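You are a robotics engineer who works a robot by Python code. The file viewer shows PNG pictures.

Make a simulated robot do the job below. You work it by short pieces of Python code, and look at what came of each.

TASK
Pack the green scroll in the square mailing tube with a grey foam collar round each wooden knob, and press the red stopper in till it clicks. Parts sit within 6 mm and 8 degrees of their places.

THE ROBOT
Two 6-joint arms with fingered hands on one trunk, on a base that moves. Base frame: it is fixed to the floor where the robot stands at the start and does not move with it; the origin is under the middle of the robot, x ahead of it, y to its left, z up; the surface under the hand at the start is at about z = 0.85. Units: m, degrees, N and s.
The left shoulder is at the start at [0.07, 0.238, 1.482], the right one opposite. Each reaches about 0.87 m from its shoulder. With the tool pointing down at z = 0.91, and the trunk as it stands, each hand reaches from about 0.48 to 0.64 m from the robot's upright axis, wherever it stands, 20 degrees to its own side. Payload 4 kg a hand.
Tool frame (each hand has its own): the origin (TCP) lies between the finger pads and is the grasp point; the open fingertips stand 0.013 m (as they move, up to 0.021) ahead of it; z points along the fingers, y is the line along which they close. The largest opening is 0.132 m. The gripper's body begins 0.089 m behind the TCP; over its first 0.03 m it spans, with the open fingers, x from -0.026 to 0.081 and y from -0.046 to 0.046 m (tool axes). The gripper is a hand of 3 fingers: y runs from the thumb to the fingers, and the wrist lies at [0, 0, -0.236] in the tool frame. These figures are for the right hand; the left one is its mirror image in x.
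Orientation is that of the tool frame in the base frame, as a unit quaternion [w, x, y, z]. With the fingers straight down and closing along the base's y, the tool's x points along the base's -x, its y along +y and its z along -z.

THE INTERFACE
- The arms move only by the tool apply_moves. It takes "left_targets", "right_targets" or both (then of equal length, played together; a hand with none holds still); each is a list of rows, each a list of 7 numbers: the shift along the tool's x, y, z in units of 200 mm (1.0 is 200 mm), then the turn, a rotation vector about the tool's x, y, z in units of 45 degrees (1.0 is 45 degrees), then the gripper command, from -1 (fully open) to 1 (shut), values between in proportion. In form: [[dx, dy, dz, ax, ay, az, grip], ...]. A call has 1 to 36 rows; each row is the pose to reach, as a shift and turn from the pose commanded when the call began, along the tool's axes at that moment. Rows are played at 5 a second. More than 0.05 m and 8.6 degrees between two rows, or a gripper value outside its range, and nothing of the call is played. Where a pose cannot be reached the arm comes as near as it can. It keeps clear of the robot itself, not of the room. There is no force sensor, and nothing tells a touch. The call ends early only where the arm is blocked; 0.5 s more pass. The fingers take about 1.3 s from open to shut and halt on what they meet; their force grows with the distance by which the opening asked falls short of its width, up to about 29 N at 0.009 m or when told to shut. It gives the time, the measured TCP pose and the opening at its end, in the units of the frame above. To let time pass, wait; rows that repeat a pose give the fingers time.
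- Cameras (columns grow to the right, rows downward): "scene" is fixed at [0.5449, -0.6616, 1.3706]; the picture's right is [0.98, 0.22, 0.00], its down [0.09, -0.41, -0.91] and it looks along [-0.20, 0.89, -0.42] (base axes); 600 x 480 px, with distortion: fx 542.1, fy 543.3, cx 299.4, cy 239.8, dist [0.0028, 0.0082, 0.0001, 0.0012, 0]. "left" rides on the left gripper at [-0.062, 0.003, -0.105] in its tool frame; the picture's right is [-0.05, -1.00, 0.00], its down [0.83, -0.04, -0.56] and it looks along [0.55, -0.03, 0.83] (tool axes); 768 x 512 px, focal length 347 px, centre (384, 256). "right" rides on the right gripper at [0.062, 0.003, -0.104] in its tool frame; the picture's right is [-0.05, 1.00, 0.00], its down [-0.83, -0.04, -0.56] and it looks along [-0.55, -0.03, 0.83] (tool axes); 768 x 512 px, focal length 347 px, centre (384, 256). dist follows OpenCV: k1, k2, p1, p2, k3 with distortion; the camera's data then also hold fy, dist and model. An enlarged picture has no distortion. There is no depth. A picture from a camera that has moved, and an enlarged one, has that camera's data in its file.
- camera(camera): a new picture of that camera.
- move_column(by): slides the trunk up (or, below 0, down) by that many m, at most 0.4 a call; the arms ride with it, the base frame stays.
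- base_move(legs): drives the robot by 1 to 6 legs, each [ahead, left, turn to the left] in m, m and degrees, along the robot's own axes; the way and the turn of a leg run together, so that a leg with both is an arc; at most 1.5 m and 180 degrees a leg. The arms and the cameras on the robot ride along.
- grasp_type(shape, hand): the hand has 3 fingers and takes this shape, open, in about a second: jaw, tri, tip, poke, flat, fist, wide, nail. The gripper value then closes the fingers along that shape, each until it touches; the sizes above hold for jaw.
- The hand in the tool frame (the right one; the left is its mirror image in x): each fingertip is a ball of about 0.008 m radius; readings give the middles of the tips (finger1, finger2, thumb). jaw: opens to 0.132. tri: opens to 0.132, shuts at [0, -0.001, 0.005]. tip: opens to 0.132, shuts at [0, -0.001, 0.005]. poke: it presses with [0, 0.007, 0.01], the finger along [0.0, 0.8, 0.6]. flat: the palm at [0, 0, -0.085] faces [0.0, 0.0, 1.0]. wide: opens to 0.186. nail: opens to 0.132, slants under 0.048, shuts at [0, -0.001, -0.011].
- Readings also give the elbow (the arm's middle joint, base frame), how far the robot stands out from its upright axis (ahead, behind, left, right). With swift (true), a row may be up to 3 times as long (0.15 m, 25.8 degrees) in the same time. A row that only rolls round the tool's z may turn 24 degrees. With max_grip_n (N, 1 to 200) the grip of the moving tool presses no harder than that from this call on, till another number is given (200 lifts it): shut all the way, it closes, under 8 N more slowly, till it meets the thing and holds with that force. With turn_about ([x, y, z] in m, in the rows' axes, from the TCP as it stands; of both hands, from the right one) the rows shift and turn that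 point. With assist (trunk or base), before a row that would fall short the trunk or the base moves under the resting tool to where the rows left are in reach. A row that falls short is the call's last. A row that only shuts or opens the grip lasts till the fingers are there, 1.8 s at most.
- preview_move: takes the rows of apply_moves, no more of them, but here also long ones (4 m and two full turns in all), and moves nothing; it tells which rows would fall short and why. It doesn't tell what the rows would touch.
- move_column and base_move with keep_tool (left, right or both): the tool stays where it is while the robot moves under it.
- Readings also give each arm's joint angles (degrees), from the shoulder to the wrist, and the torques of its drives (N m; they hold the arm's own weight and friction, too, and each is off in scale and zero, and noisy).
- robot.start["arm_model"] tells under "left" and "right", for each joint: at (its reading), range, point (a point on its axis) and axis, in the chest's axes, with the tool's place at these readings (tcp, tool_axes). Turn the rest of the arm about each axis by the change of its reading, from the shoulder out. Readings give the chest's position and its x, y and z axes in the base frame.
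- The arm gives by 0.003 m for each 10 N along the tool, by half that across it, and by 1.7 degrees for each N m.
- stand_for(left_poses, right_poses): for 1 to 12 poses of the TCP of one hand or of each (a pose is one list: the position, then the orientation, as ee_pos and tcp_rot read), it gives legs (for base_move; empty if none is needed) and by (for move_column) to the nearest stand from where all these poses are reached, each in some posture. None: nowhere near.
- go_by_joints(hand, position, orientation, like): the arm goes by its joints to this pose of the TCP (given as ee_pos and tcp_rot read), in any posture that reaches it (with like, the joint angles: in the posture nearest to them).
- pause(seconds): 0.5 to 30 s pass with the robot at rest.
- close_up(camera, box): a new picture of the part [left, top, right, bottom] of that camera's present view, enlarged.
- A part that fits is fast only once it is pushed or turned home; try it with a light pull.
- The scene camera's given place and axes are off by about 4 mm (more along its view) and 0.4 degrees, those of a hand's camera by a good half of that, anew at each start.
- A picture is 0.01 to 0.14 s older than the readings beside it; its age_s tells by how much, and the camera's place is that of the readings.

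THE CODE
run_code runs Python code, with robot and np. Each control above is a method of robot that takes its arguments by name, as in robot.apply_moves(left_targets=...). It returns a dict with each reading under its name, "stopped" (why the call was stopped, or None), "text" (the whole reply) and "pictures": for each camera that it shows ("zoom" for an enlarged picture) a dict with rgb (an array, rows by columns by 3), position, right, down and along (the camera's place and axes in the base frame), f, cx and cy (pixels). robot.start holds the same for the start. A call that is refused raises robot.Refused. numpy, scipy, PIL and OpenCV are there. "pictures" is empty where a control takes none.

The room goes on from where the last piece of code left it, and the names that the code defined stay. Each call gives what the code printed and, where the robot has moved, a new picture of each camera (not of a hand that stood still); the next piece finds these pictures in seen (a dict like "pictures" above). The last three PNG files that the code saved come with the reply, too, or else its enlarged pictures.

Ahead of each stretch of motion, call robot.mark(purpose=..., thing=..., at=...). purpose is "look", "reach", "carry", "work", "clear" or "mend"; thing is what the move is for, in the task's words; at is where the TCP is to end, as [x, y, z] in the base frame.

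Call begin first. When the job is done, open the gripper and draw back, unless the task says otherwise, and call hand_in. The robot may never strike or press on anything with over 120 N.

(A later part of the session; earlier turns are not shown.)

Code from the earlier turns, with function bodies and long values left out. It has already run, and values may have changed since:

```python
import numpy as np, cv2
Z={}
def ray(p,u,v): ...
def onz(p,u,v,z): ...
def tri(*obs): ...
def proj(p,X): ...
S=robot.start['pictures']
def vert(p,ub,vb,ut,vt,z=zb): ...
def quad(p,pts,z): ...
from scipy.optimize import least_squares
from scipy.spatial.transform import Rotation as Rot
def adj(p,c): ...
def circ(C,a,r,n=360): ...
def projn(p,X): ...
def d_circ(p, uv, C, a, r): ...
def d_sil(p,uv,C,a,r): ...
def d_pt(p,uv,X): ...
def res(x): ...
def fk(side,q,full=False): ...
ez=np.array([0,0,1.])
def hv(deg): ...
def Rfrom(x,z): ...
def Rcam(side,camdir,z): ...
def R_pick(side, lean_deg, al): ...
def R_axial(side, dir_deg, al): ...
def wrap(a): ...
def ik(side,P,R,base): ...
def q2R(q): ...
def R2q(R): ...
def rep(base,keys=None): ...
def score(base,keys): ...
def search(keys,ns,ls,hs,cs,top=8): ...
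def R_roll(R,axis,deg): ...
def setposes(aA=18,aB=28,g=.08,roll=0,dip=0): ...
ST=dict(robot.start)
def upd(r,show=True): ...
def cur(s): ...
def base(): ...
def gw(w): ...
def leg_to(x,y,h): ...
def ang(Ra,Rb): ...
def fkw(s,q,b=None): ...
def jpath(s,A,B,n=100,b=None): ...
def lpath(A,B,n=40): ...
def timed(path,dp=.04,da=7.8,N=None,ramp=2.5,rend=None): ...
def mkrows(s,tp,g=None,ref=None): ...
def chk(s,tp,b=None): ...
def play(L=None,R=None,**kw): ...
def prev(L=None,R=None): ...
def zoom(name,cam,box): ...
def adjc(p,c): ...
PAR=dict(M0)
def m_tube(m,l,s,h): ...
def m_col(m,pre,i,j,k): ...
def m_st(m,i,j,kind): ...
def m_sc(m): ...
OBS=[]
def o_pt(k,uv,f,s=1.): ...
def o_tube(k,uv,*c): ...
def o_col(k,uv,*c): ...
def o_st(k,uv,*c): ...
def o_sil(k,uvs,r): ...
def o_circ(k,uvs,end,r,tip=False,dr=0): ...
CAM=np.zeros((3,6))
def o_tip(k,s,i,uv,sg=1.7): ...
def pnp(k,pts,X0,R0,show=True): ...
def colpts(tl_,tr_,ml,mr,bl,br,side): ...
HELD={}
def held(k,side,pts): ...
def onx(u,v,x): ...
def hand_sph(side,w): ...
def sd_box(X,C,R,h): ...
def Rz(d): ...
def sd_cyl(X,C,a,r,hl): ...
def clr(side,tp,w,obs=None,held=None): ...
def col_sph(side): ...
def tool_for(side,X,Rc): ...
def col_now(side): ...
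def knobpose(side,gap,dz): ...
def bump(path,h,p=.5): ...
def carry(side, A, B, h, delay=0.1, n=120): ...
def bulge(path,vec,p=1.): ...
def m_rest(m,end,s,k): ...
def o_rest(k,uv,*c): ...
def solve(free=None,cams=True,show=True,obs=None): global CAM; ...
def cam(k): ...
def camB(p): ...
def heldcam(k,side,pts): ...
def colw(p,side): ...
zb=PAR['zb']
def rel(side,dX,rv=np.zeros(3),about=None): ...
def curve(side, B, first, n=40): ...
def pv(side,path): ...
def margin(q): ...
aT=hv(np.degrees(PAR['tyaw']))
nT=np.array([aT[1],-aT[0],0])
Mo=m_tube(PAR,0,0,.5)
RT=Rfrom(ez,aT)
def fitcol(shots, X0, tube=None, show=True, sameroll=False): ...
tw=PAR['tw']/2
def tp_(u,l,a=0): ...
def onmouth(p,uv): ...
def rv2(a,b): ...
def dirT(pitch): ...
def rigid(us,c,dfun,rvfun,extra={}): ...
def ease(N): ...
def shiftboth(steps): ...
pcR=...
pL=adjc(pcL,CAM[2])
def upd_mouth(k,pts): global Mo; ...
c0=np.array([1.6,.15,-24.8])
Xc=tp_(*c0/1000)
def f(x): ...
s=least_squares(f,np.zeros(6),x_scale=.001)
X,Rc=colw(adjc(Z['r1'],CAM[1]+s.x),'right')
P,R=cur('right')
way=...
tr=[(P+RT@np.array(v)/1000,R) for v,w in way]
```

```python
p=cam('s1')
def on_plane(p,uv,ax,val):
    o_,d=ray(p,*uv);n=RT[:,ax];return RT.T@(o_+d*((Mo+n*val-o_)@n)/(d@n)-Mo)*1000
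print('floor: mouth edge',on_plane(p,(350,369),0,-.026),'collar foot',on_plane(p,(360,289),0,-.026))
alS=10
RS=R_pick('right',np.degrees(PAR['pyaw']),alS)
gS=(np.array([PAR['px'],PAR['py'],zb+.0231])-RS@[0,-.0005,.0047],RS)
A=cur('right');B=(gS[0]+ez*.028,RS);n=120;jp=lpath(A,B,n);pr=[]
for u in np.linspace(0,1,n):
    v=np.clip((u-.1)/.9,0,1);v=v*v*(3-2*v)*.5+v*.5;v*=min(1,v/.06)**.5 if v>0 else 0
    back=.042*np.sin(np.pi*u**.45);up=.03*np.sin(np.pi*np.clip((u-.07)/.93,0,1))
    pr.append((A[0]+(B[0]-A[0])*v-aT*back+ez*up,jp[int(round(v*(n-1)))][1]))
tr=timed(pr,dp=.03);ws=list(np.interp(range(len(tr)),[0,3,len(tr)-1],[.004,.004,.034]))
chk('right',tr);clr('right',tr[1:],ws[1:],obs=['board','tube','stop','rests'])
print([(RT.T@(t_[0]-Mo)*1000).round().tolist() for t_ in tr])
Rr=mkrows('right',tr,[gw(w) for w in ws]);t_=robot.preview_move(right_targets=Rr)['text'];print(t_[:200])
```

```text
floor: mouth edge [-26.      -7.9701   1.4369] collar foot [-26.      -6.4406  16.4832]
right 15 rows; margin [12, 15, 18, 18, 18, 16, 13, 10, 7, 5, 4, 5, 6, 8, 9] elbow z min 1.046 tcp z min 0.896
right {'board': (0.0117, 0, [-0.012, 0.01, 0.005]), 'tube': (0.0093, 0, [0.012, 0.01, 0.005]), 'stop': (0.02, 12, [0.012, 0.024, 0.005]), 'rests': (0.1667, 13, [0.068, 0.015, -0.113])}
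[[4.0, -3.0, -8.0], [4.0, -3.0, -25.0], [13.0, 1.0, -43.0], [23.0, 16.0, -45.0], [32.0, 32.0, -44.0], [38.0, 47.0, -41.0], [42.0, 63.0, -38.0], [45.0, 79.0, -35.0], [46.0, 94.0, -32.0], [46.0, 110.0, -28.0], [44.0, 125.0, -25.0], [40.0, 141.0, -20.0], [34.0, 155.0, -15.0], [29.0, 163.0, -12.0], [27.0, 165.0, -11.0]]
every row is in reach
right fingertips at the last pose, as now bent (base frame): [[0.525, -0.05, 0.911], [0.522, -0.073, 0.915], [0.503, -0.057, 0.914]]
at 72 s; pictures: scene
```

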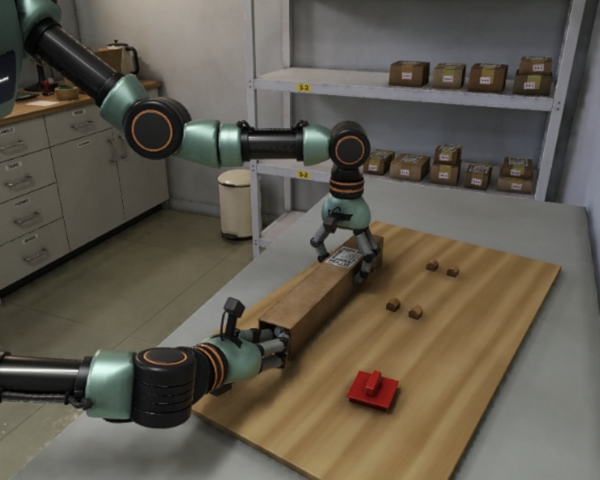

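```python
robot.mark(purpose='reach',thing='red stopper',at=gS[0].tolist())
r=play(None,Rr)
zoom('t1','right',[270,75,510,235])
zoom('t2','scene',[245,310,310,366])
zoom('t3','scene',[330,345,420,425])
```

```text
t 75.3 stopped None base [-0.1224, -0.0988, 18.3] chest [-0.1166, -0.0973, 1.3675]
  left [0.4293, 0.2319, 0.896] [0.002, 0.802, 0.597, 0.0] w 0.0518 [43.4, -10.0, 0.0, 47.4, -7.0, -90.9, -28.2]
  right [0.5154, -0.0581, 0.9183] [0.053, 0.766, 0.637, -0.069] w 0.0327 [47.0, -11.2, 0.0, 44.2, -15.5, -97.7, 36.2]
at 75 s; pictures: scene, right, t1.png, t2.png, t3.png
```

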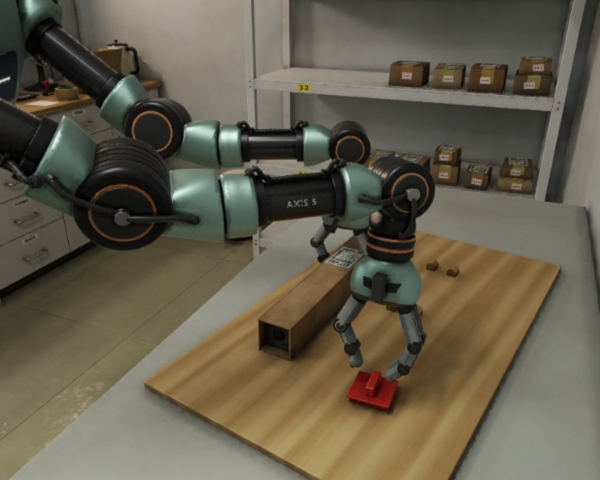

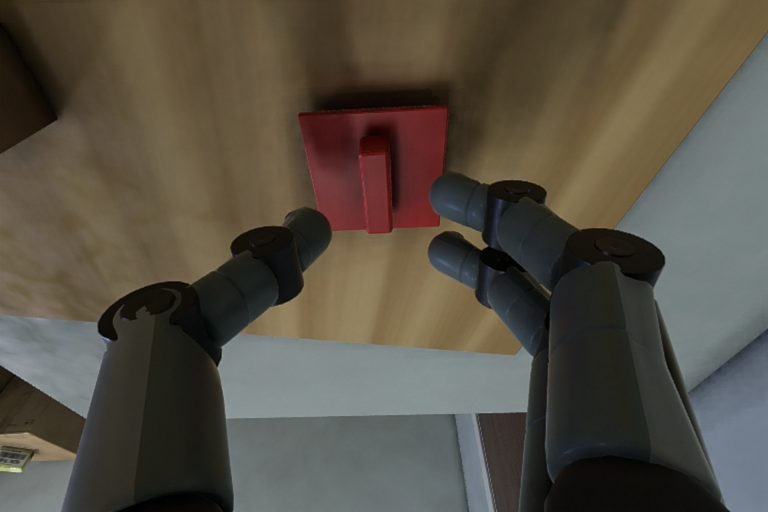

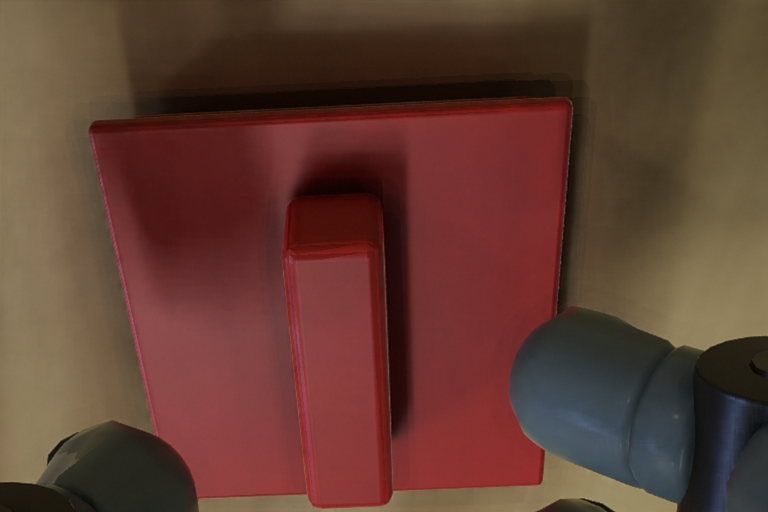

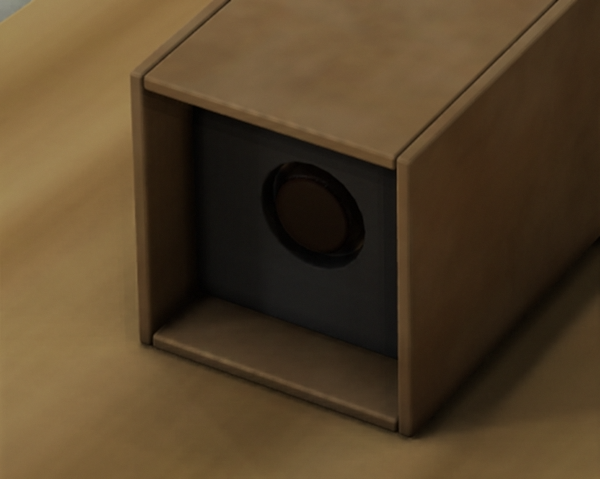

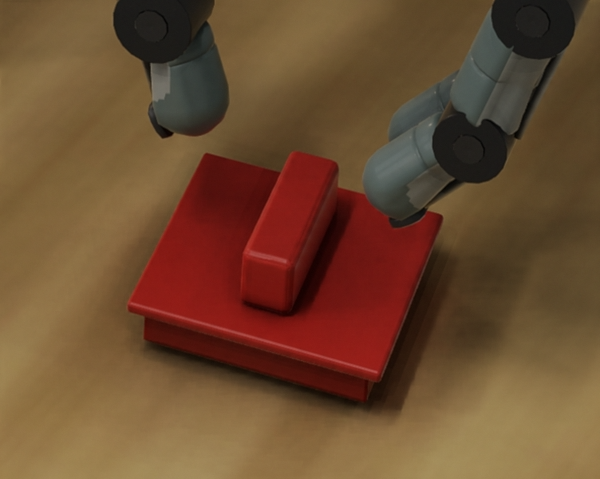

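```python
st_obs=[o_ for o_ in OBS if o_[0] in('z2','a2')]
n0=len(OBS)
for uv,c in[((88,130),(1,1,'f')),((573,104),(1,-1,'f')),((543,486),(-1,-1,'f')),((283,252),(1,1,'h')),((383,245),(1,-1,'h')),((309,508),(-1,1,'h')),((393,503),(-1,-1,'h'))]:o_st('t1',uv,*c)
solve(free=['px','py','pyaw','pw','ph','hl','hw','hh'],cams=False,obs=st_obs+OBS[n0:])
p=cam('t1');pR=adjc(pcR,CAM[1]);Rt=camB(p)@camB(pR).T;Pt=p['position']-Rt@pR['position']
print('TCP by camera',Pt,'reading',cur('right')[0],'aim',B[0])
for t in ST['right_fingertips']:print(proj(cam('t3'),Pt+Rt@np.array(t)).round(),end=' ')
```

```text
{'px': (0.5121, 0.15), 'py': (-0.0603, 0.37), 'pyaw': (79.56, 0.17), 'pw': (0.0577, 0.23), 'ph': (0.0127, 0.39), 'hl': (0.0387, 0.26), 'hw': (0.0115, 0.22), 'hh': (0.0273, 0.37)}
big [(4, 'z2', [3.0, 0.6]), (10, 'z2', [-0.3, 1.8])]
TCP by camera [ 0.5144 -0.0589  0.9187] reading [ 0.5154 -0.0581  0.9183] aim [ 0.5129 -0.0603  0.9192]
[430. 132.] [401. 179.] [196.  96.]
at 75 s; pictures: none, as the robot has not moved
```

```python
RS=R_pick('right',np.degrees(PAR['pyaw']),alS)
gS=(np.array([PAR['px'],PAR['py']-.0002,zb+.0228])-RS@[0,-.0005,.0047],RS)
P,R=cur('right');Ptrue=Pt*.7+P*.3;d=gS[0]-Ptrue
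tr=timed(curve('right',(P+d,RS),np.r_[d[:2],0]),N=5)
Rr=mkrows('right',tr,gw(.026))
robot.mark(purpose='reach',thing='red stopper',at=gS[0].tolist())
r=play(None,Rr+[Rr[-1][:6]+[1.]],max_grip_n=22);print(ST['right_fingertips'])
zoom('u1','right',[250,130,520,310])
zoom('u2','scene',[330,345,420,425])
```

```text
t 77.6 stopped None base [-0.1223, -0.0988, 18.3] chest [-0.1169, -0.0975, 1.3674]
  left [0.4293, 0.2321, 0.8961] [0.001, 0.802, 0.597, -0.001] w 0.0518 [43.5, -9.9, 0.0, 47.1, -7.0, -90.8, -28.2]
  right [0.5158, -0.0594, 0.8938] [0.062, 0.766, 0.637, -0.062] w 0.0113 [47.1, -11.0, 0.0, 39.4, -15.9, -92.2, 37.5]
[[0.0118, 0.014, 0.0048], [-0.0119, 0.0087, 0.0057], [-0.0004, -0.0177, 0.004]]
at 78 s; pictures: scene, right, u1.png, u2.png
```

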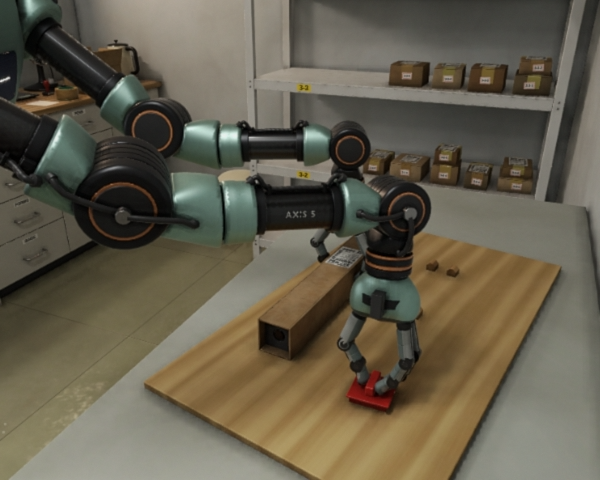

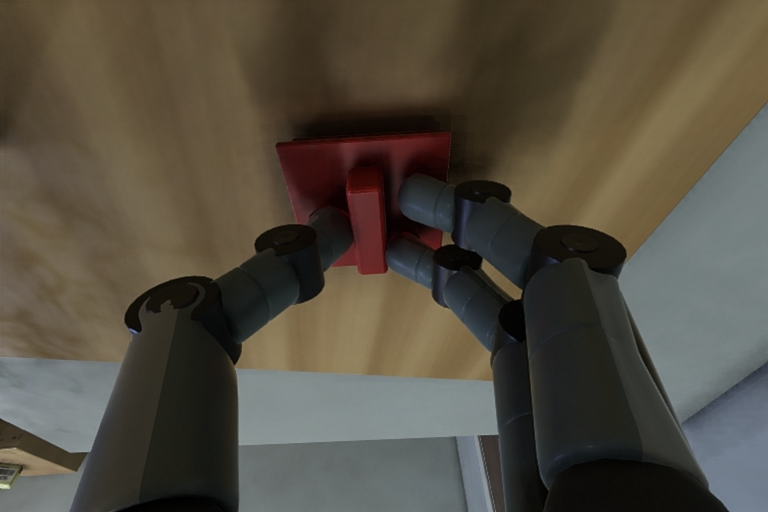

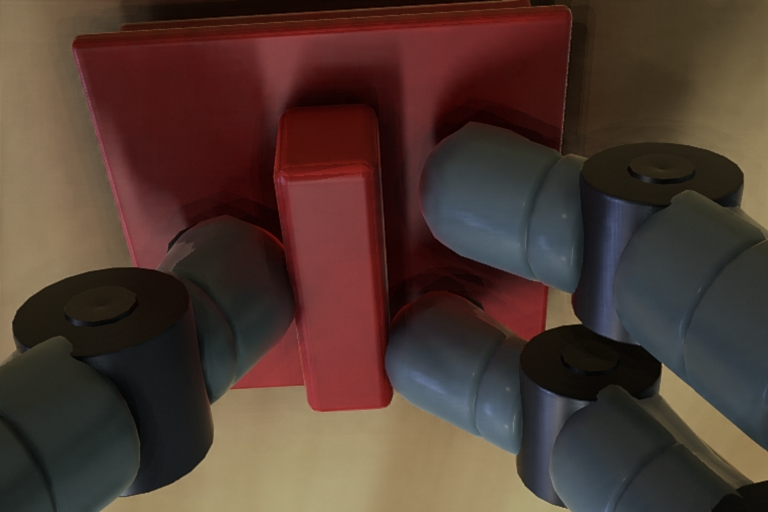

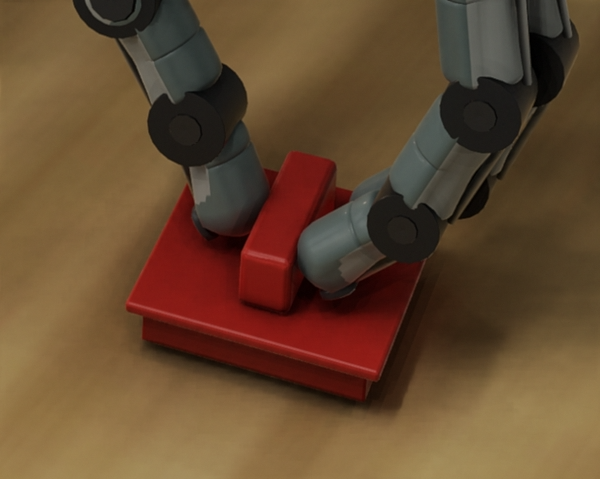

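```python
def stpts(lst):
    out=[]
    for uv,(i,j,kind) in lst:
        c={'f':(i*.02885,j*.02885,0),'h':(i*.01935,j*.00575,.0148),'hb':(i*.01935,j*.00575,0)}[kind];out.append((uv,c))
    return out
# stopper frame: origin on the flange's top middle, x along the handle (camera side), z out of the handle
def st_in_tool(k,lst):
    q=dict(Z[k]);q.update({a:pcR[a] for a in('position','right','down','along')});q=adjc(q,CAM[1])
    a=np.radians(10);R0=np.stack([[np.cos(a),0,-np.sin(a)],[0,-1,0],[-np.sin(a),0,-np.cos(a)]],1)
    return pnp(q,stpts(lst),np.array([0,0,.015]),R0)
Xs,Rs=st_in_tool('u1',[((72,43),(1,1,'f')),((573,14),(1,-1,'f')),((275,173),(1,1,'h')),((380,168),(1,-1,'h')),((309,412),(-1,1,'h')),((393,407),(-1,-1,'h'))])
print(Xs,Rs)
for t in ST['right_fingertips']:print((Rs.T@(np.array(t)-Xs)*1000).round(1))
P,R=cur('right')
for t in ST['right_fingertips']:print(proj(cam('u2'),P+R@np.array(t)).round(),(P+R@np.array(t))[2]-zb)
print(np.degrees(Rot.from_matrix(RS.T@R).as_rotvec()),RS.T@(P-(Ptrue+d+(cur('right')[0]*0))))
print(ST['right_joint torques'])
zoom('u3','scene',[350,365,405,409])
```

```text
pnp res [-0.2 -0.1  0.1  0.1  0.7  0.4 -0.7 -0.4  0.4 -0.2 -0.3  0.3]
[ 0.0019 -0.0046  0.0169] [[ 0.9845 -0.0021 -0.1754]
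 [ 0.0014 -0.9998  0.0196]
 [-0.1754 -0.0196 -0.9843]]
[ 11.8 -18.4  10.6]
[-11.7 -13.1  13.7]
[-0.1 13.3 12.9]
[381. 206.] 0.023816914646194065
[332. 252.] 0.026968247712250926
[232. 193.] 0.026219657661931683
[-0.9048 -0.0179  0.1455] [ 0.0004  0.0029 -0.0031]
[11.65, -3.06, 1.49, 1.16, 0.64, -0.55, 0.01]
at 78 s; pictures: u3.png
```

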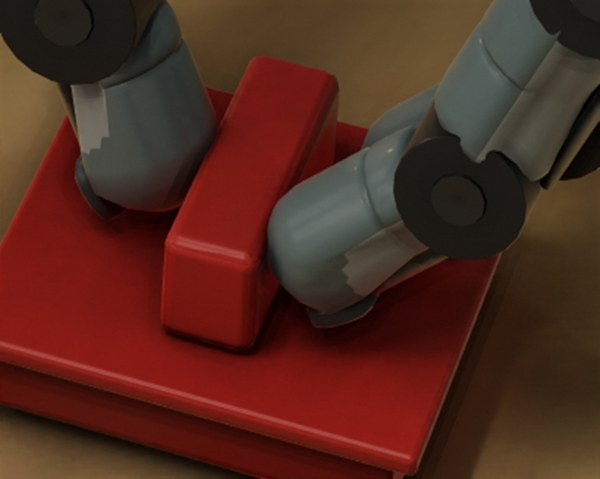

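```python
def on_toolplane(p,uv,P,R,ax,val):
    o_,d_=ray(p,*uv);o2=R.T@(o_-P);d2=R.T@d_;return o2+d2*(val-o2[ax])/d2[ax]
for k,s,pts in[('y3','right',[(556,22),(543,108),(492,110),(500,22)]),('y4','left',[(220,207),(220,256),(245,256),(245,207)])]:
    P0=np.array(robot.start[s+'_ee_pos']);R0=q2R(robot.start[s+'_tcp_rot']);p=adjc(Z[k],CAM[0])
    for yv in(-.01,0,.01):print(k,yv,[on_toolplane(p,uv,P0,R0,1,yv).round(4).tolist() for uv in pts])
zoom('u4','scene',[340,255,440,335])
p=adjc(S['scene'],CAM[0]);E=[onz(p,*uv,zb) for uv in[(145,383),(318,479)]];E=[RT.T@(e-Mo) for e in E];print(E,'edge at along',np.interp(0,[E[0][1],E[1][1]],[E[0][2],E[1][2]]))
```

```text
y3 -0.01 [[-0.0463, -0.01, -0.1348], [-0.0479, -0.01, -0.1052], [-0.0302, -0.01, -0.1041], [-0.0272, -0.01, -0.1347]]
y3 0 [[-0.0487, 0.0, -0.1346], [-0.0503, 0.0, -0.1044], [-0.0323, 0.0, -0.1034], [-0.0293, 0.0, -0.1345]]
y3 0.01 [[-0.0511, 0.01, -0.1344], [-0.0527, 0.01, -0.1037], [-0.0344, 0.01, -0.1026], [-0.0313, 0.01, -0.1342]]
y4 -0.01 [[0.0415, -0.01, -0.1381], [0.0398, -0.01, -0.1057], [0.0228, -0.01, -0.1063], [0.0247, -0.01, -0.1386]]
y4 0 [[0.0424, 0.0, -0.1367], [0.0407, 0.0, -0.104], [0.0236, 0.0, -0.1046], [0.0255, 0.0, -0.1372]]
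y4 0.01 [[0.0434, 0.01, -0.1354], [0.0417, 0.01, -0.1023], [0.0243, 0.01, -0.1029], [0.0262, 0.01, -0.1358]]
[array([-0.0286, -0.1275, -0.1444]), array([-0.0286,  0.1636, -0.1722])] edge at along -0.15658711512288837
at 78 s; pictures: u4.png
```

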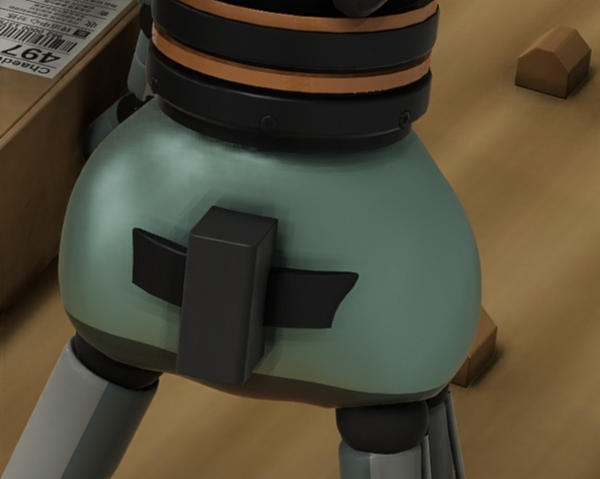

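```python
P,R=cur('right');Pn=P+ez*.0032-R[:,1]*.0008
robot.mark(purpose='mend',thing='red stopper',at=P.tolist())
r=play(None,mkrows('right',[(Pn,R)]*3,[gw(.02),gw(.02),1.]));print(ST['right_fingertips'],ST['right_joint torques'])
zoom('v1','right',[250,120,520,300])
zoom('v2','scene',[330,345,420,425])
```

```text
t 79.1 stopped None base [-0.1224, -0.0987, 18.3] chest [-0.1167, -0.0971, 1.3675]
  left [0.4293, 0.2324, 0.8961] [0.001, 0.802, 0.597, -0.001] w 0.0518 [43.5, -9.9, 0.0, 47.2, -7.0, -90.9, -28.2]
  right [0.5146, -0.0598, 0.8945] [0.059, 0.765, 0.637, -0.066] w 0.0069 [46.7, -11.1, 0.0, 40.2, -15.9, -93.1, 37.3]
[[0.0128, 0.0117, 0.006], [-0.0121, 0.0118, 0.0064], [-0.0003, -0.0153, 0.0056]] [13.56, -2.0, 1.48, 2.78, 0.28, -0.43, 0.09]
at 79 s; pictures: scene, right, v1.png, v2.png
```

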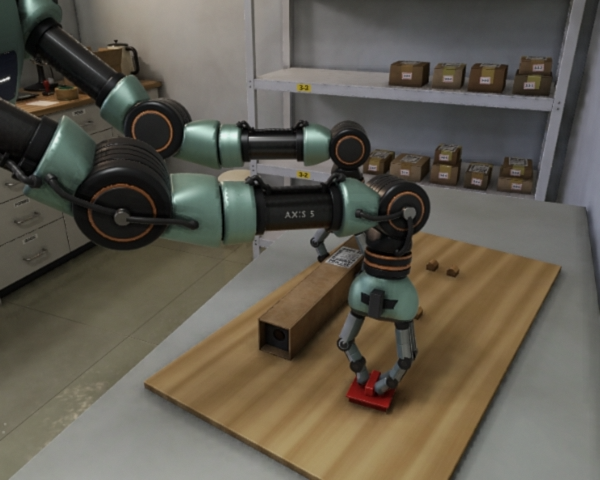

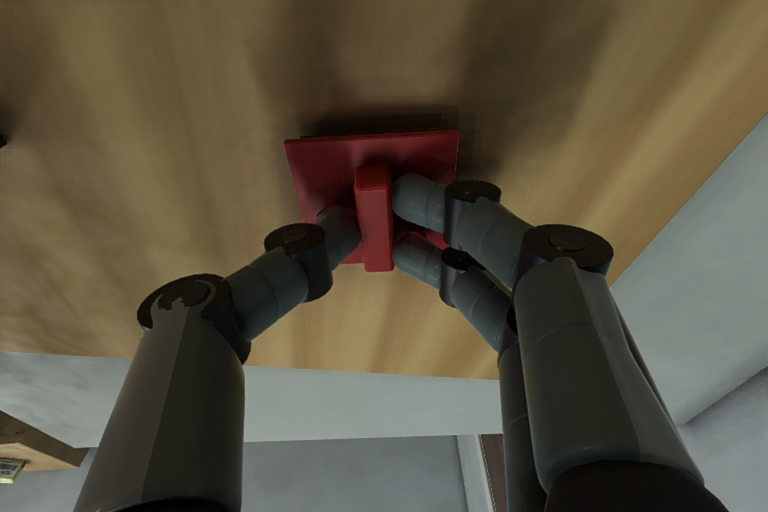

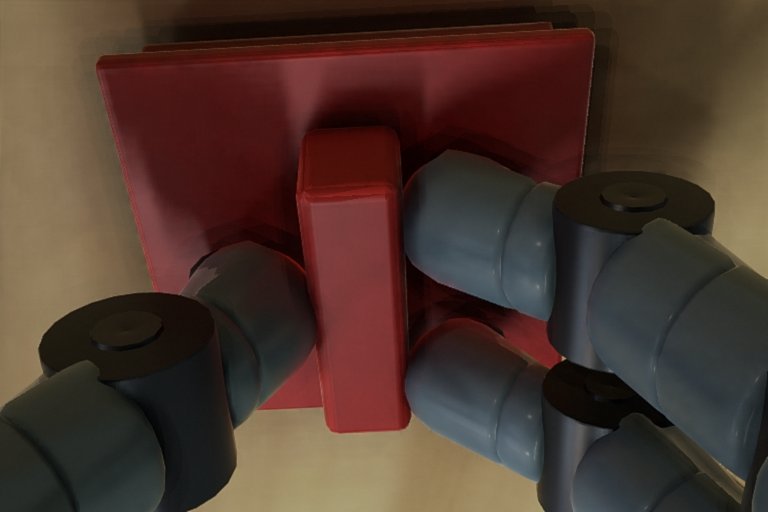

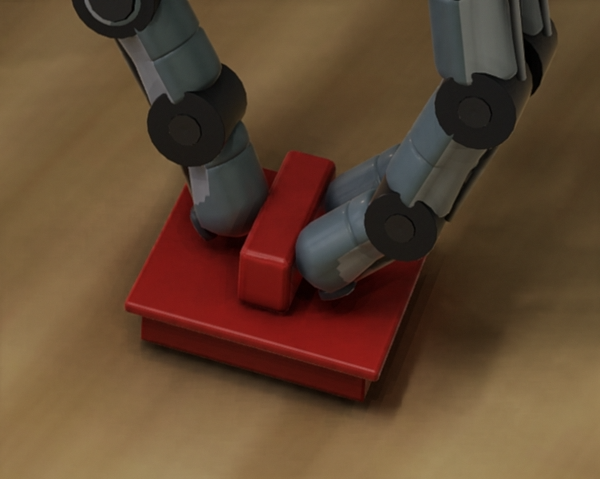

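```python
Xs,Rs=st_in_tool('v1',[((95,64),(1,1,'f')),((597,36),(1,-1,'f')),((297,195),(1,1,'h')),((402,189),(1,-1,'h')),((329,434),(-1,1,'h')),((412,429),(-1,-1,'h'))])
print(Xs,Rs)
for t in ST['right_fingertips']:print((Rs.T@(np.array(t)-Xs)*1000).round(1))
q=dict(Z['v1']);q.update({a:pcR[a] for a in('position','right','down','along')});q=adjc(q,CAM[1])
for zz in(-.012,-.0127,-.0135):
    print(zz,[(on_toolplane(q,uv,Xs,Rs,2,zz)*1000).round(2).tolist() for uv in[(142,47),(551,22)]])
zoom('v3','scene',[340,388,370,412])
zoom('v4','scene',[372,394,402,418])
zoom('v5','right',[275,118,345,165])
```

```text
pnp res [ 0.1 -0.  -0.1 -0.4  0.7 -0.1 -0.6  0.4 -0.2 -0.5  0.   0.6]
[ 0.0026 -0.0018  0.0173] [[ 0.9836 -0.0053 -0.1803]
 [-0.0044 -1.      0.005 ]
 [-0.1803 -0.0041 -0.9836]]
[ 12.1 -13.5   9.4]
[-12.5 -13.5  13.5]
[-0.6 13.6 12. ]
-0.012 [[25.1, 26.14, -12.0], [25.32, -25.53, -12.0]]
-0.0127 [[24.78, 26.32, -12.7], [25.0, -25.65, -12.7]]
-0.0135 [[24.42, 26.53, -13.5], [24.64, -25.78, -13.5]]
at 79 s; pictures: v3.png, v4.png, v5.png
```

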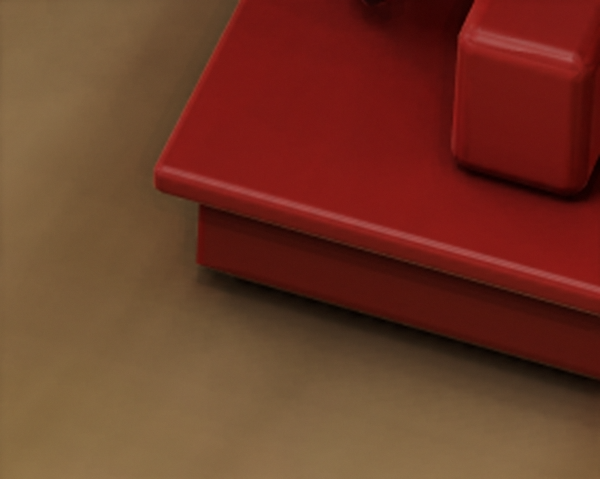

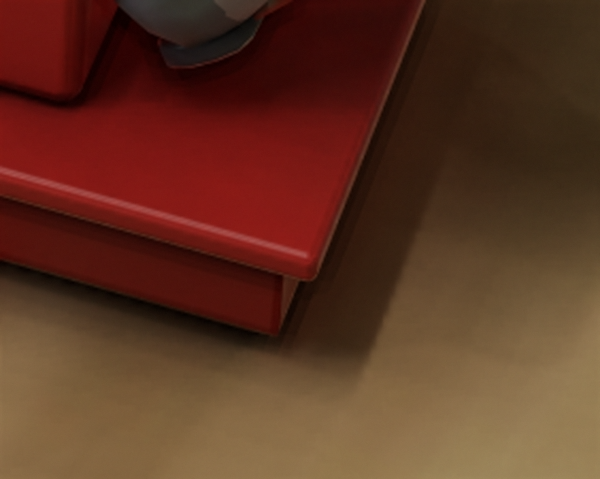

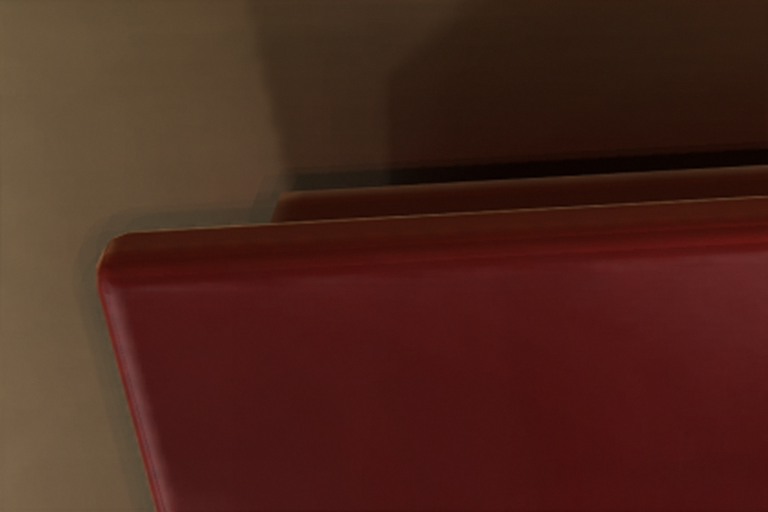

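```python
HS=[Xs,Rs]
def st_tool(u,l,a,pitch=0):
    Rw=Rot.from_rotvec(-nT*np.radians(pitch)).as_matrix()@Rfrom(ez,-aT);R=Rw@HS[1].T;return tp_(u/1000,l/1000,a/1000)-R@HS[0],R
def st_sph():
    pts=[(i*.02885,j*.02885,z) for i in(-1,0,1) for j in(-1,0,1) for z in(0,-.003)]+[(i*.0256,j*.0256,-.0127) for i in(-1,0,1) for j in(-1,0,1)]
    return np.array([[*(HS[0]+HS[1]@np.array(c)),0] for c in pts])
upd_mouth('t2',[((131,73),(1,-1)),((409,161),(1,1)),((411,437),(-1,1)),((141,344),(-1,-1))])
A=cur('right');B=st_tool(2.5,0,-24,3);n=120;jp=lpath(A,B,n);pr=[]
for u in np.linspace(0,1,n):
    v=np.clip((u-.06)/.86,0,1);v=v*v*(3-2*v)*.6+v*.4
    v=v*min(1,v/.04)**.5 if v>0 else 0
    pr.append((A[0]+(B[0]-A[0])*v+ez*.036*np.sin(np.pi*u**.55)-aT*.026*np.sin(np.pi*u**1.8),jp[int(round(v*(n-1)))][1]))
tr=timed(pr,dp=.03,rend=4);chk('right',tr);clr('right',tr,.011,obs=['board','tube','rests'],held=st_sph())
print([(RT.T@(t_[0]-Mo)*1000).round().tolist() for t_ in tr])
Rr=mkrows('right',tr);t_=robot.preview_move(right_targets=Rr)['text'];print(t_[:100])
```

```text
mouth shift lat,along mm [-0.514  -0.2187] res [-0.37 -0.02  0.3   0.28  0.39  0.07 -0.32 -0.38]
right 16 rows; margin [9, 9, 6, 5, 5, 7, 10, 14, 17, 20, 22, 22, 21, 20, 18, 18] elbow z min 1.051 tcp z min 0.896
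right {'board': (0.0022, 15, [-0.025, 0.027, 0.026]), 'tube': (0.01, 15, [0.03, 0.024, 0.025]), 'rests': (0.1524, 0, [0.068, 0.015, -0.113])}
[[8.0, 167.0, -10.0], [26.0, 167.0, -10.0], [36.0, 155.0, -15.0], [38.0, 141.0, -21.0], [39.0, 126.0, -28.0], [38.0, 111.0, -34.0], [36.0, 96.0, -41.0], [33.0, 82.0, -46.0], [31.0, 67.0, -52.0], [27.0, 53.0, -57.0], [24.0, 38.0, -60.0], [19.0, 23.0, -62.0], [14.0, 10.0, -59.0], [10.0, 3.0, -54.0], [5.0, 2.0, -45.0], [4.0, 2.0, -41.0]]
every row is in reach
right fingertips at the last pose, as now bent (base frame): [[0.357, -0.038,
at 79 s; pictures: scene
```

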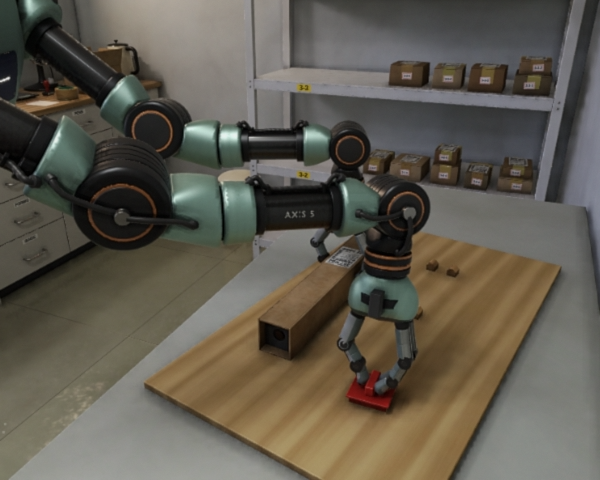

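```python
robot.mark(purpose='carry',thing='red stopper',at=tr[-1][0].tolist())
r=play(None,Rr);print(ST['right_fingertips'])
zoom('w1','right',[250,95,520,275])
zoom('w2','scene',[235,305,305,361])
```

```text
t 82.6 stopped None base [-0.1224, -0.0988, 18.3] chest [-0.1181, -0.0966, 1.3665]
  left [0.4294, 0.232, 0.8962] [0.001, 0.802, 0.597, -0.001] w 0.0518 [43.8, -9.9, 0.0, 46.6, -6.9, -90.6, -28.2]
  right [0.3427, -0.0441, 0.8954] [-0.372, 0.633, 0.466, 0.495] w 0.0069 [-13.9, 7.5, 0.0, 91.0, 90.3, -53.0, -5.8]
[[0.0116, 0.0097, 0.0044], [-0.0125, 0.0095, 0.0052], [-0.0002, -0.013, 0.0049]]
at 83 s; pictures: scene, right, w1.png, w2.png
```

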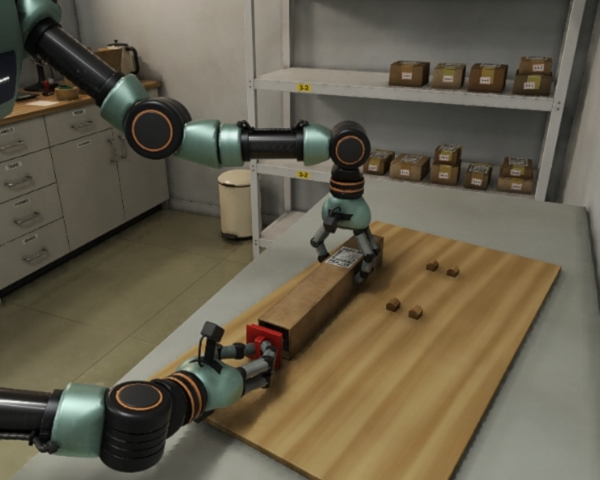

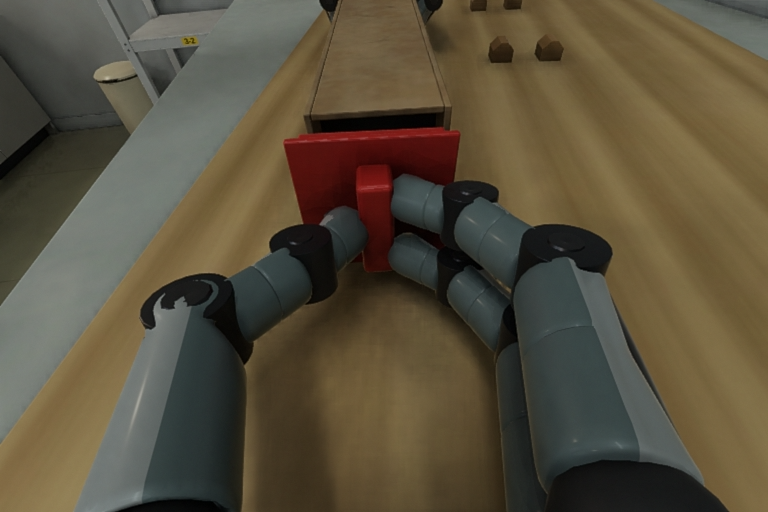

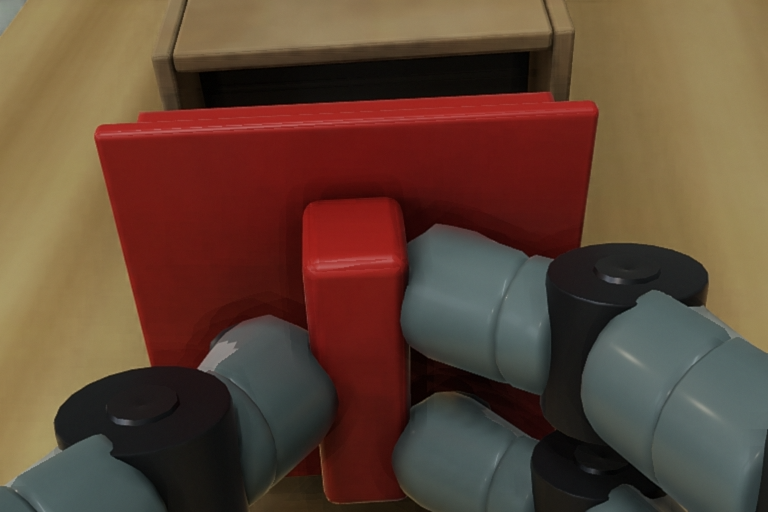

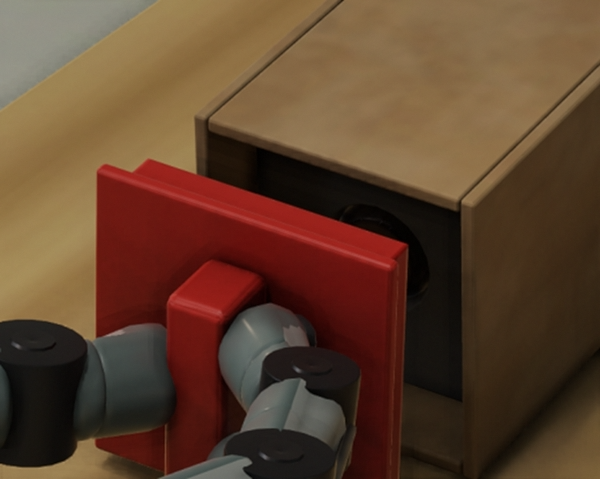

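```python
PLUG=[.0256,.0125]
def fitst(kh,ks,oh,os_,th,free_plug=True):
    def model(x,c):
        i,j,kind=c;pw,pd=(x[12],x[13]) if free_plug else PLUG
        R=Rfrom(ez,-aT);R=Rot.from_rotvec(RT@x[3:6]).as_matrix()@R
        v={'f':(i*.02885,j*.02885,0),'h':(i*.01935,j*.00575,.0148),'p':(i*pw,j*pw,-pd)}[kind]
        return Mo+RT@x[:3]+R@np.array(v)
    def f(x):
        q=adjc(Z[kh],CAM[1]+x[6:12]);r=[]
        for uv,c in oh:r+=list(np.array(d_pt(q,uv,model(x,c)))/(.0003 if c[2]=='h' else .00015))
        for uv,(u,l) in th:r+=list(np.array(d_pt(q,uv,tp_(u*tw,l*tw)))/.00015)
        for uv,c in os_:r+=list(np.array(d_pt(cam(ks),uv,model(x,c)))/(.0004 if c[2]=='h' else .0002))
        return np.r_[r,x[6:12]/np.array([.002]*3+[.002]*3),(x[12:]-PLUG)/.002]
    s=least_squares(f,np.r_[0,0,-.02,np.zeros(9),PLUG],x_scale=.001);x=s.x
    sd=np.sqrt(np.diag(np.linalg.pinv(s.jac.T@s.jac)))
    print('flange middle (up,lat,along)',(x[:3]*1000).round(2),'+-',(sd[:3]*1000).round(2),'yaw,pitch,roll',np.degrees(x[3:6]).round(2),'plug',x[12:]*1000,'\nres',s.fun.round(1))
    for c in[(1,1,'p'),(1,-1,'p'),(-1,1,'p'),(-1,-1,'p')]:print(c,(RT.T@(model(x,c)-Mo)*1000).round(2))
    return x
upd_mouth('w2',[((195,116),(1,-1)),((472,206),(1,1))])
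x=fitst('w1','w2',[((94,135),(1,1,'f')),((599,108),(1,-1,'f')),((140,113),(1,1,'p')),((552,92),(1,-1,'p')),((303,270),(1,1,'h')),((408,264),(1,-1,'h')),((329,504),(-1,1,'h'))],
 [((97,170),(1,1,'f')),((390,267),(1,-1,'f')),((97,449),(-1,1,'f')),((149,159),(1,1,'p')),((408,245),(1,-1,'p')),((166,298),(1,1,'h')),((216,319),(1,-1,'h'))],[((151,58),(1,-1)),((575,29),(1,1))])
P,R=cur('right');print('by TCP',RT.T@(P+R@HS[0]-Mo)*1000)
```

```text
mouth shift lat,along mm [-0.0121 -0.0724] res [-0.42 -0.    0.42 -0.03]
flange middle (up,lat,along) [  2.81  -2.32 -27.16] +- [0.19 0.14 0.25] yaw,pitch,roll [ 1.41 -1.92  1.4 ] plug [25.6914 11.6356] 
res [-0.  -0.1  0.   0.5  0.5 -0.3  0.2 -0.4 -0.3 -0.4 -0.6 -0.3 -0.7 -0.  -0.5 -0.1  0.6  0.9 -0.5 -0.2 -0.2  0.5  0.2  0.7 -0.3  0.2 -0.6 -0.3 -0.5
  0.2  3.1 -0.1  0.2  0.4 -0.9 -0.1 -0.1  0.9  0.  -0.4]
(1, 1, 'p') [ 28.73 -27.67 -15.29]
(1, -1, 'p') [ 27.45  23.68 -14.04]
(-1, 1, 'p') [-22.61 -28.91 -17.02]
(-1, -1, 'p') [-23.88  22.45 -15.77]
by TCP [  1.7925  -3.7611 -26.286 ]
at 83 s; pictures: none, as the robot has not moved
```

```python
def st_R(p,y):return Rot.from_rotvec(RT@np.radians([y,-p,0])).as_matrix()
def st_rows(x,way):
    c=Mo+RT@x[:3];Q0=Rot.from_rotvec(RT@x[3:6]).as_matrix();P,R=cur('right');out=[]
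    for u,l,a,p,y in way:
        Q=st_R(p,y)@Q0.T;out.append((tp_(u/1000,l/1000,a/1000)+Q@(P-c),Q@R))
    return out
end=st_rows(x,[(.5,0,-17.2,4.5,3.5)])[0]
tr=timed(lpath(cur('right'),end),N=5);chk('right',tr)
robot.mark(purpose='carry',thing='red stopper',at=tr[-1][0].tolist())
r=play(None,mkrows('right',tr))
zoom('x1','right',[250,95,520,275])
zoom('x2','scene',[235,305,305,361])
```

```text
right 5 rows; margin [18, 17, 17, 17, 17] elbow z min 1.048 tcp z min 0.894
t 83.9 stopped None base [-0.1224, -0.0988, 18.3] chest [-0.1181, -0.0967, 1.3666]
  left [0.4293, 0.232, 0.8962] [0.001, 0.802, 0.597, -0.001] w 0.0518 [43.7, -9.9, 0.0, 46.6, -6.9, -90.6, -28.2]
  right [0.3507, -0.0359, 0.8936] [-0.362, 0.63, 0.488, 0.483] w 0.0069 [-11.7, 6.6, 0.0, 90.6, 85.2, -54.7, -3.8]
at 84 s; pictures: scene, right, x1.png, x2.png
```

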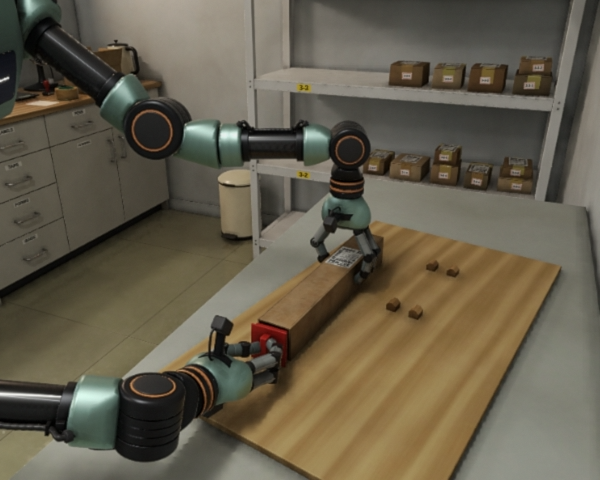

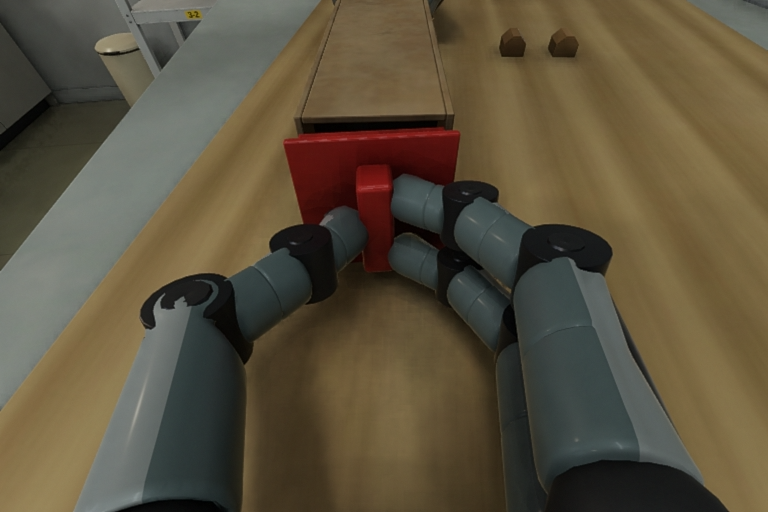

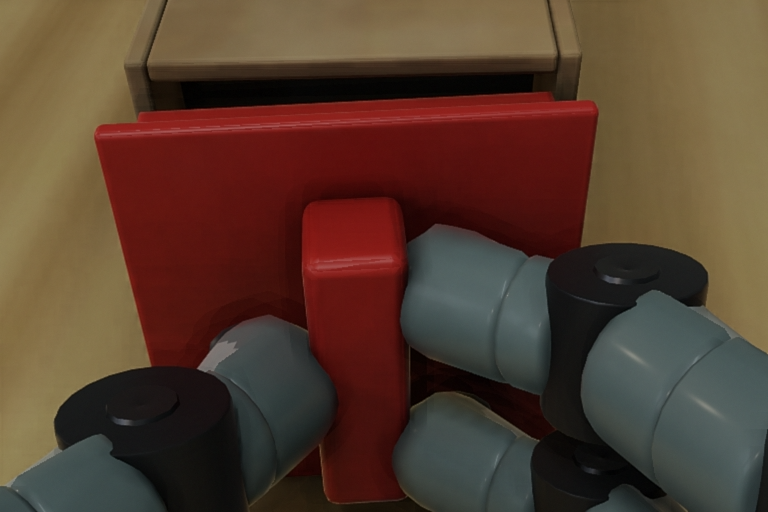

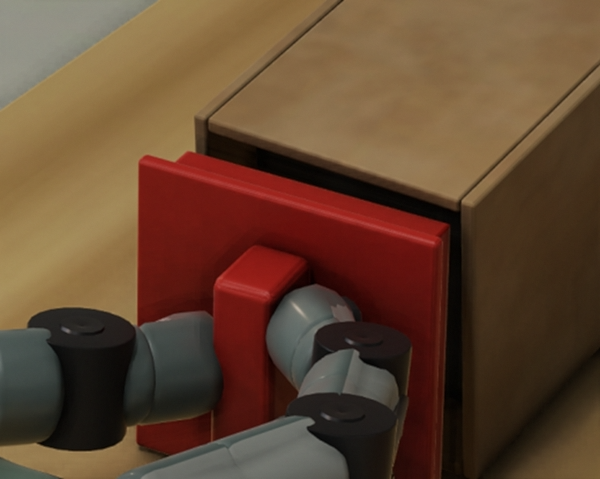

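```python
x=fitst('x1','x2',[((94,135),(1,1,'f')),((599,108),(1,-1,'f')),((140,113),(1,1,'p')),((552,92),(1,-1,'p')),((303,270),(1,1,'h')),((408,264),(1,-1,'h')),((329,504),(-1,1,'h'))],
 [((138,160),(1,1,'f')),((435,246),(1,-1,'f')),((136,445),(-1,1,'f')),((189,151),(1,1,'p')),((449,225),(1,-1,'p')),((213,284),(1,1,'h')),((265,302),(1,-1,'h'))],[((123,67),(1,-1)),((583,56),(1,1))])
```

```text
flange middle (up,lat,along) [  0.44   0.11 -17.46] +- [0.2  0.14 0.26] yaw,pitch,roll [ 3.5  -4.04  0.17] plug [25.6139 11.792 ] 
res [-0.3  0.2  0.7  1.6  0.7 -0.4 -0.2  0.3 -0.1  0.1 -0.3  0.3 -1.   0.4  0.2 -1.2 -0.5 -0.9 -0.4 -0.1  0.1 -1.4  0.7  0.5 -1.  -0.   0.2 -0.5 -0.7
 -1.1  2.5 -1.2 -0.   0.6 -0.9  0.2 -0.4  1.2  0.  -0.4]
(1, 1, 'p') [ 25.29 -26.16  -5.47]
(1, -1, 'p') [25.03 24.98 -2.35]
(-1, 1, 'p') [-25.81 -26.2   -9.09]
(-1, -1, 'p') [-26.07  24.94  -5.96]
at 84 s; pictures: none, as the robot has not moved
```

```python
way=[(.44,.1,-15.8,4.2,3.5),(.44,.1,-13.8,4.3,3.5),(.44,.4,-12.7,4.3,3.5),(.44,.9,-12.5,4.3,3.3),(.44,.75,-11.9,4.2,1.8),(.44,.35,-11.1,4,.3),(.6,.2,-10.2,2.8,0),(.65,.1,-9.1,1.4,0),(.5,.05,-7.8,.6,0),(.4,0,-6.5,.2,0)]
tr=st_rows(x,way)
robot.mark(purpose='work',thing='red stopper into the mailing tube',at=tr[-1][0].tolist())
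r=play(None,mkrows('right',tr));print(ST['right_joint torques'],ST['left_joint torques'])
zoom('y5','right',[250,95,520,275])
zoom('y6','scene',[235,305,305,361])
```

```text
t 86.2 stopped None base [-0.1224, -0.0987, 18.3] chest [-0.1182, -0.0966, 1.3665]
  left [0.4293, 0.2321, 0.8963] [0.001, 0.802, 0.597, -0.001] w 0.0518 [43.8, -9.9, 0.0, 46.6, -6.9, -90.6, -28.2]
  right [0.3528, -0.0242, 0.892] [-0.362, 0.626, 0.461, 0.514] w 0.0069 [-12.2, 4.2, 0.0, 88.1, 90.0, -51.7, -10.0]
[4.1, 0.03, 1.45, 4.32, 0.87, -0.24, 0.11] [17.35, -2.13, -0.77, 7.71, -0.12, -0.16, -0.14]
at 86 s; pictures: scene, right, y5.png, y6.png
```

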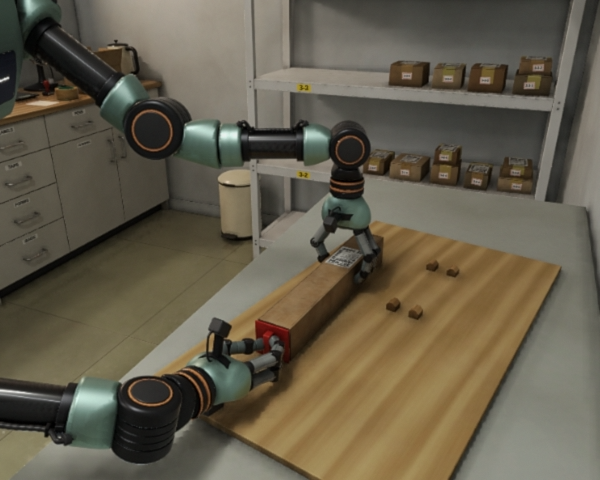

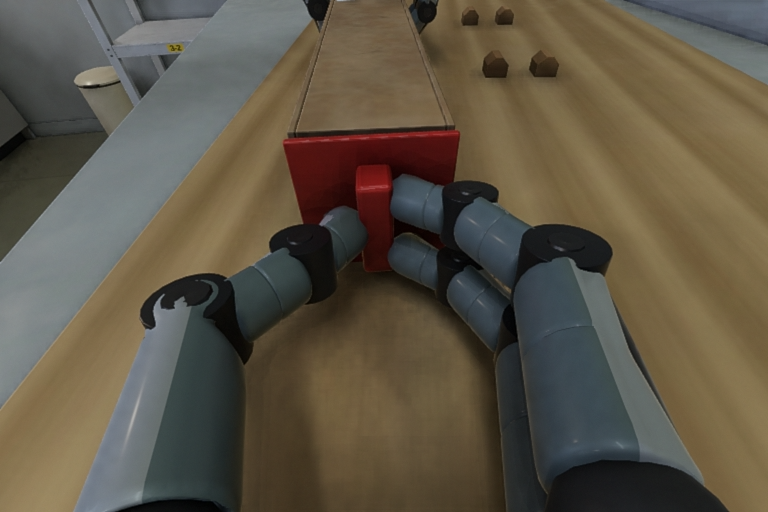

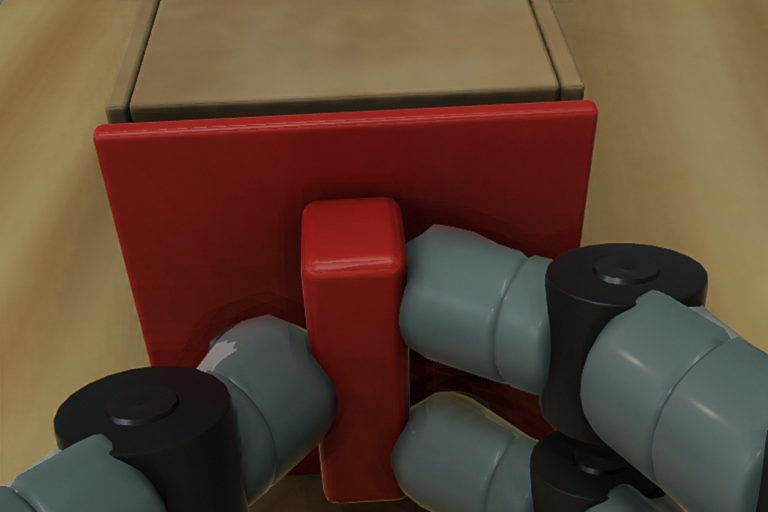

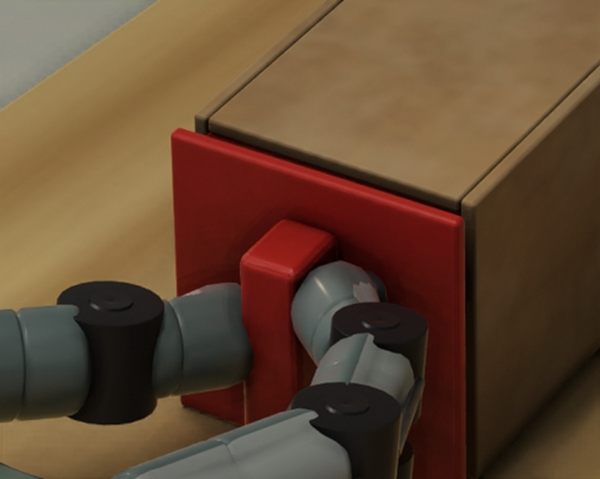

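```python
TQ0={s:np.array(ST[s+'_joint torques']) for s in('left','right')};P0={s:cur(s)[0] for s in('left','right')}
def force(s):
    q=np.array(ST[s+'_joint angles']);T,R,pts,axs=fk(s,q,True);Rb=Rz(base()[2]);idx=[0,1,3,4,5]
    Jv=np.array([np.cross(axs[i],T-pts[i]) for i in idx]);dt=(np.array(ST[s+'_joint torques'])-TQ0[s])[idx];w=np.array([1/.5,1/.5,1/.3,1/.08,1/.08])
    F=np.linalg.lstsq(Jv*w[:,None],dt*w,rcond=None)[0];return (RT.T@(Rb@F)).round(1)
def status():
    for s in('left','right'):print(s,'moved',(RT.T@(cur(s)[0]-P0[s])*1000).round(1),'force (up,lat,along)',force(s))
P,R=cur('right');tr=[(P+aT*a/1000,R) for a in(1.5,3.5,5.5,7.5,9.5,11,12,12)]
robot.mark(purpose='work',thing='red stopper',at=(P+aT*.004).tolist())
r=play(None,mkrows('right',tr));status()
zoom('y7','right',[250,95,520,275])
zoom('y8','scene',[235,305,305,361])
```

```text
t 87.8 stopped None base [-0.1224, -0.0988, 18.3] chest [-0.1182, -0.0966, 1.3665]
  left [0.4296, 0.2374, 0.8974] [-0.001, 0.801, 0.598, 0.002] w 0.0518 [44.0, -9.6, 0.0, 46.5, -7.1, -90.4, -28.3]
  right [0.353, -0.0159, 0.8923] [-0.361, 0.627, 0.46, 0.514] w 0.0073 [-11.4, 2.9, 0.0, 87.6, 88.4, -51.7, -9.5]
left moved [ 1.1 -1.2  5.2] force (up,lat,along) [ 0.7 -0.1 -9.2]
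right moved [ 0.3 -2.2  8. ] force (up,lat,along) [-0.6 -0.4  9.1]
at 88 s; pictures: scene, right, left, y7.png, y8.png
```

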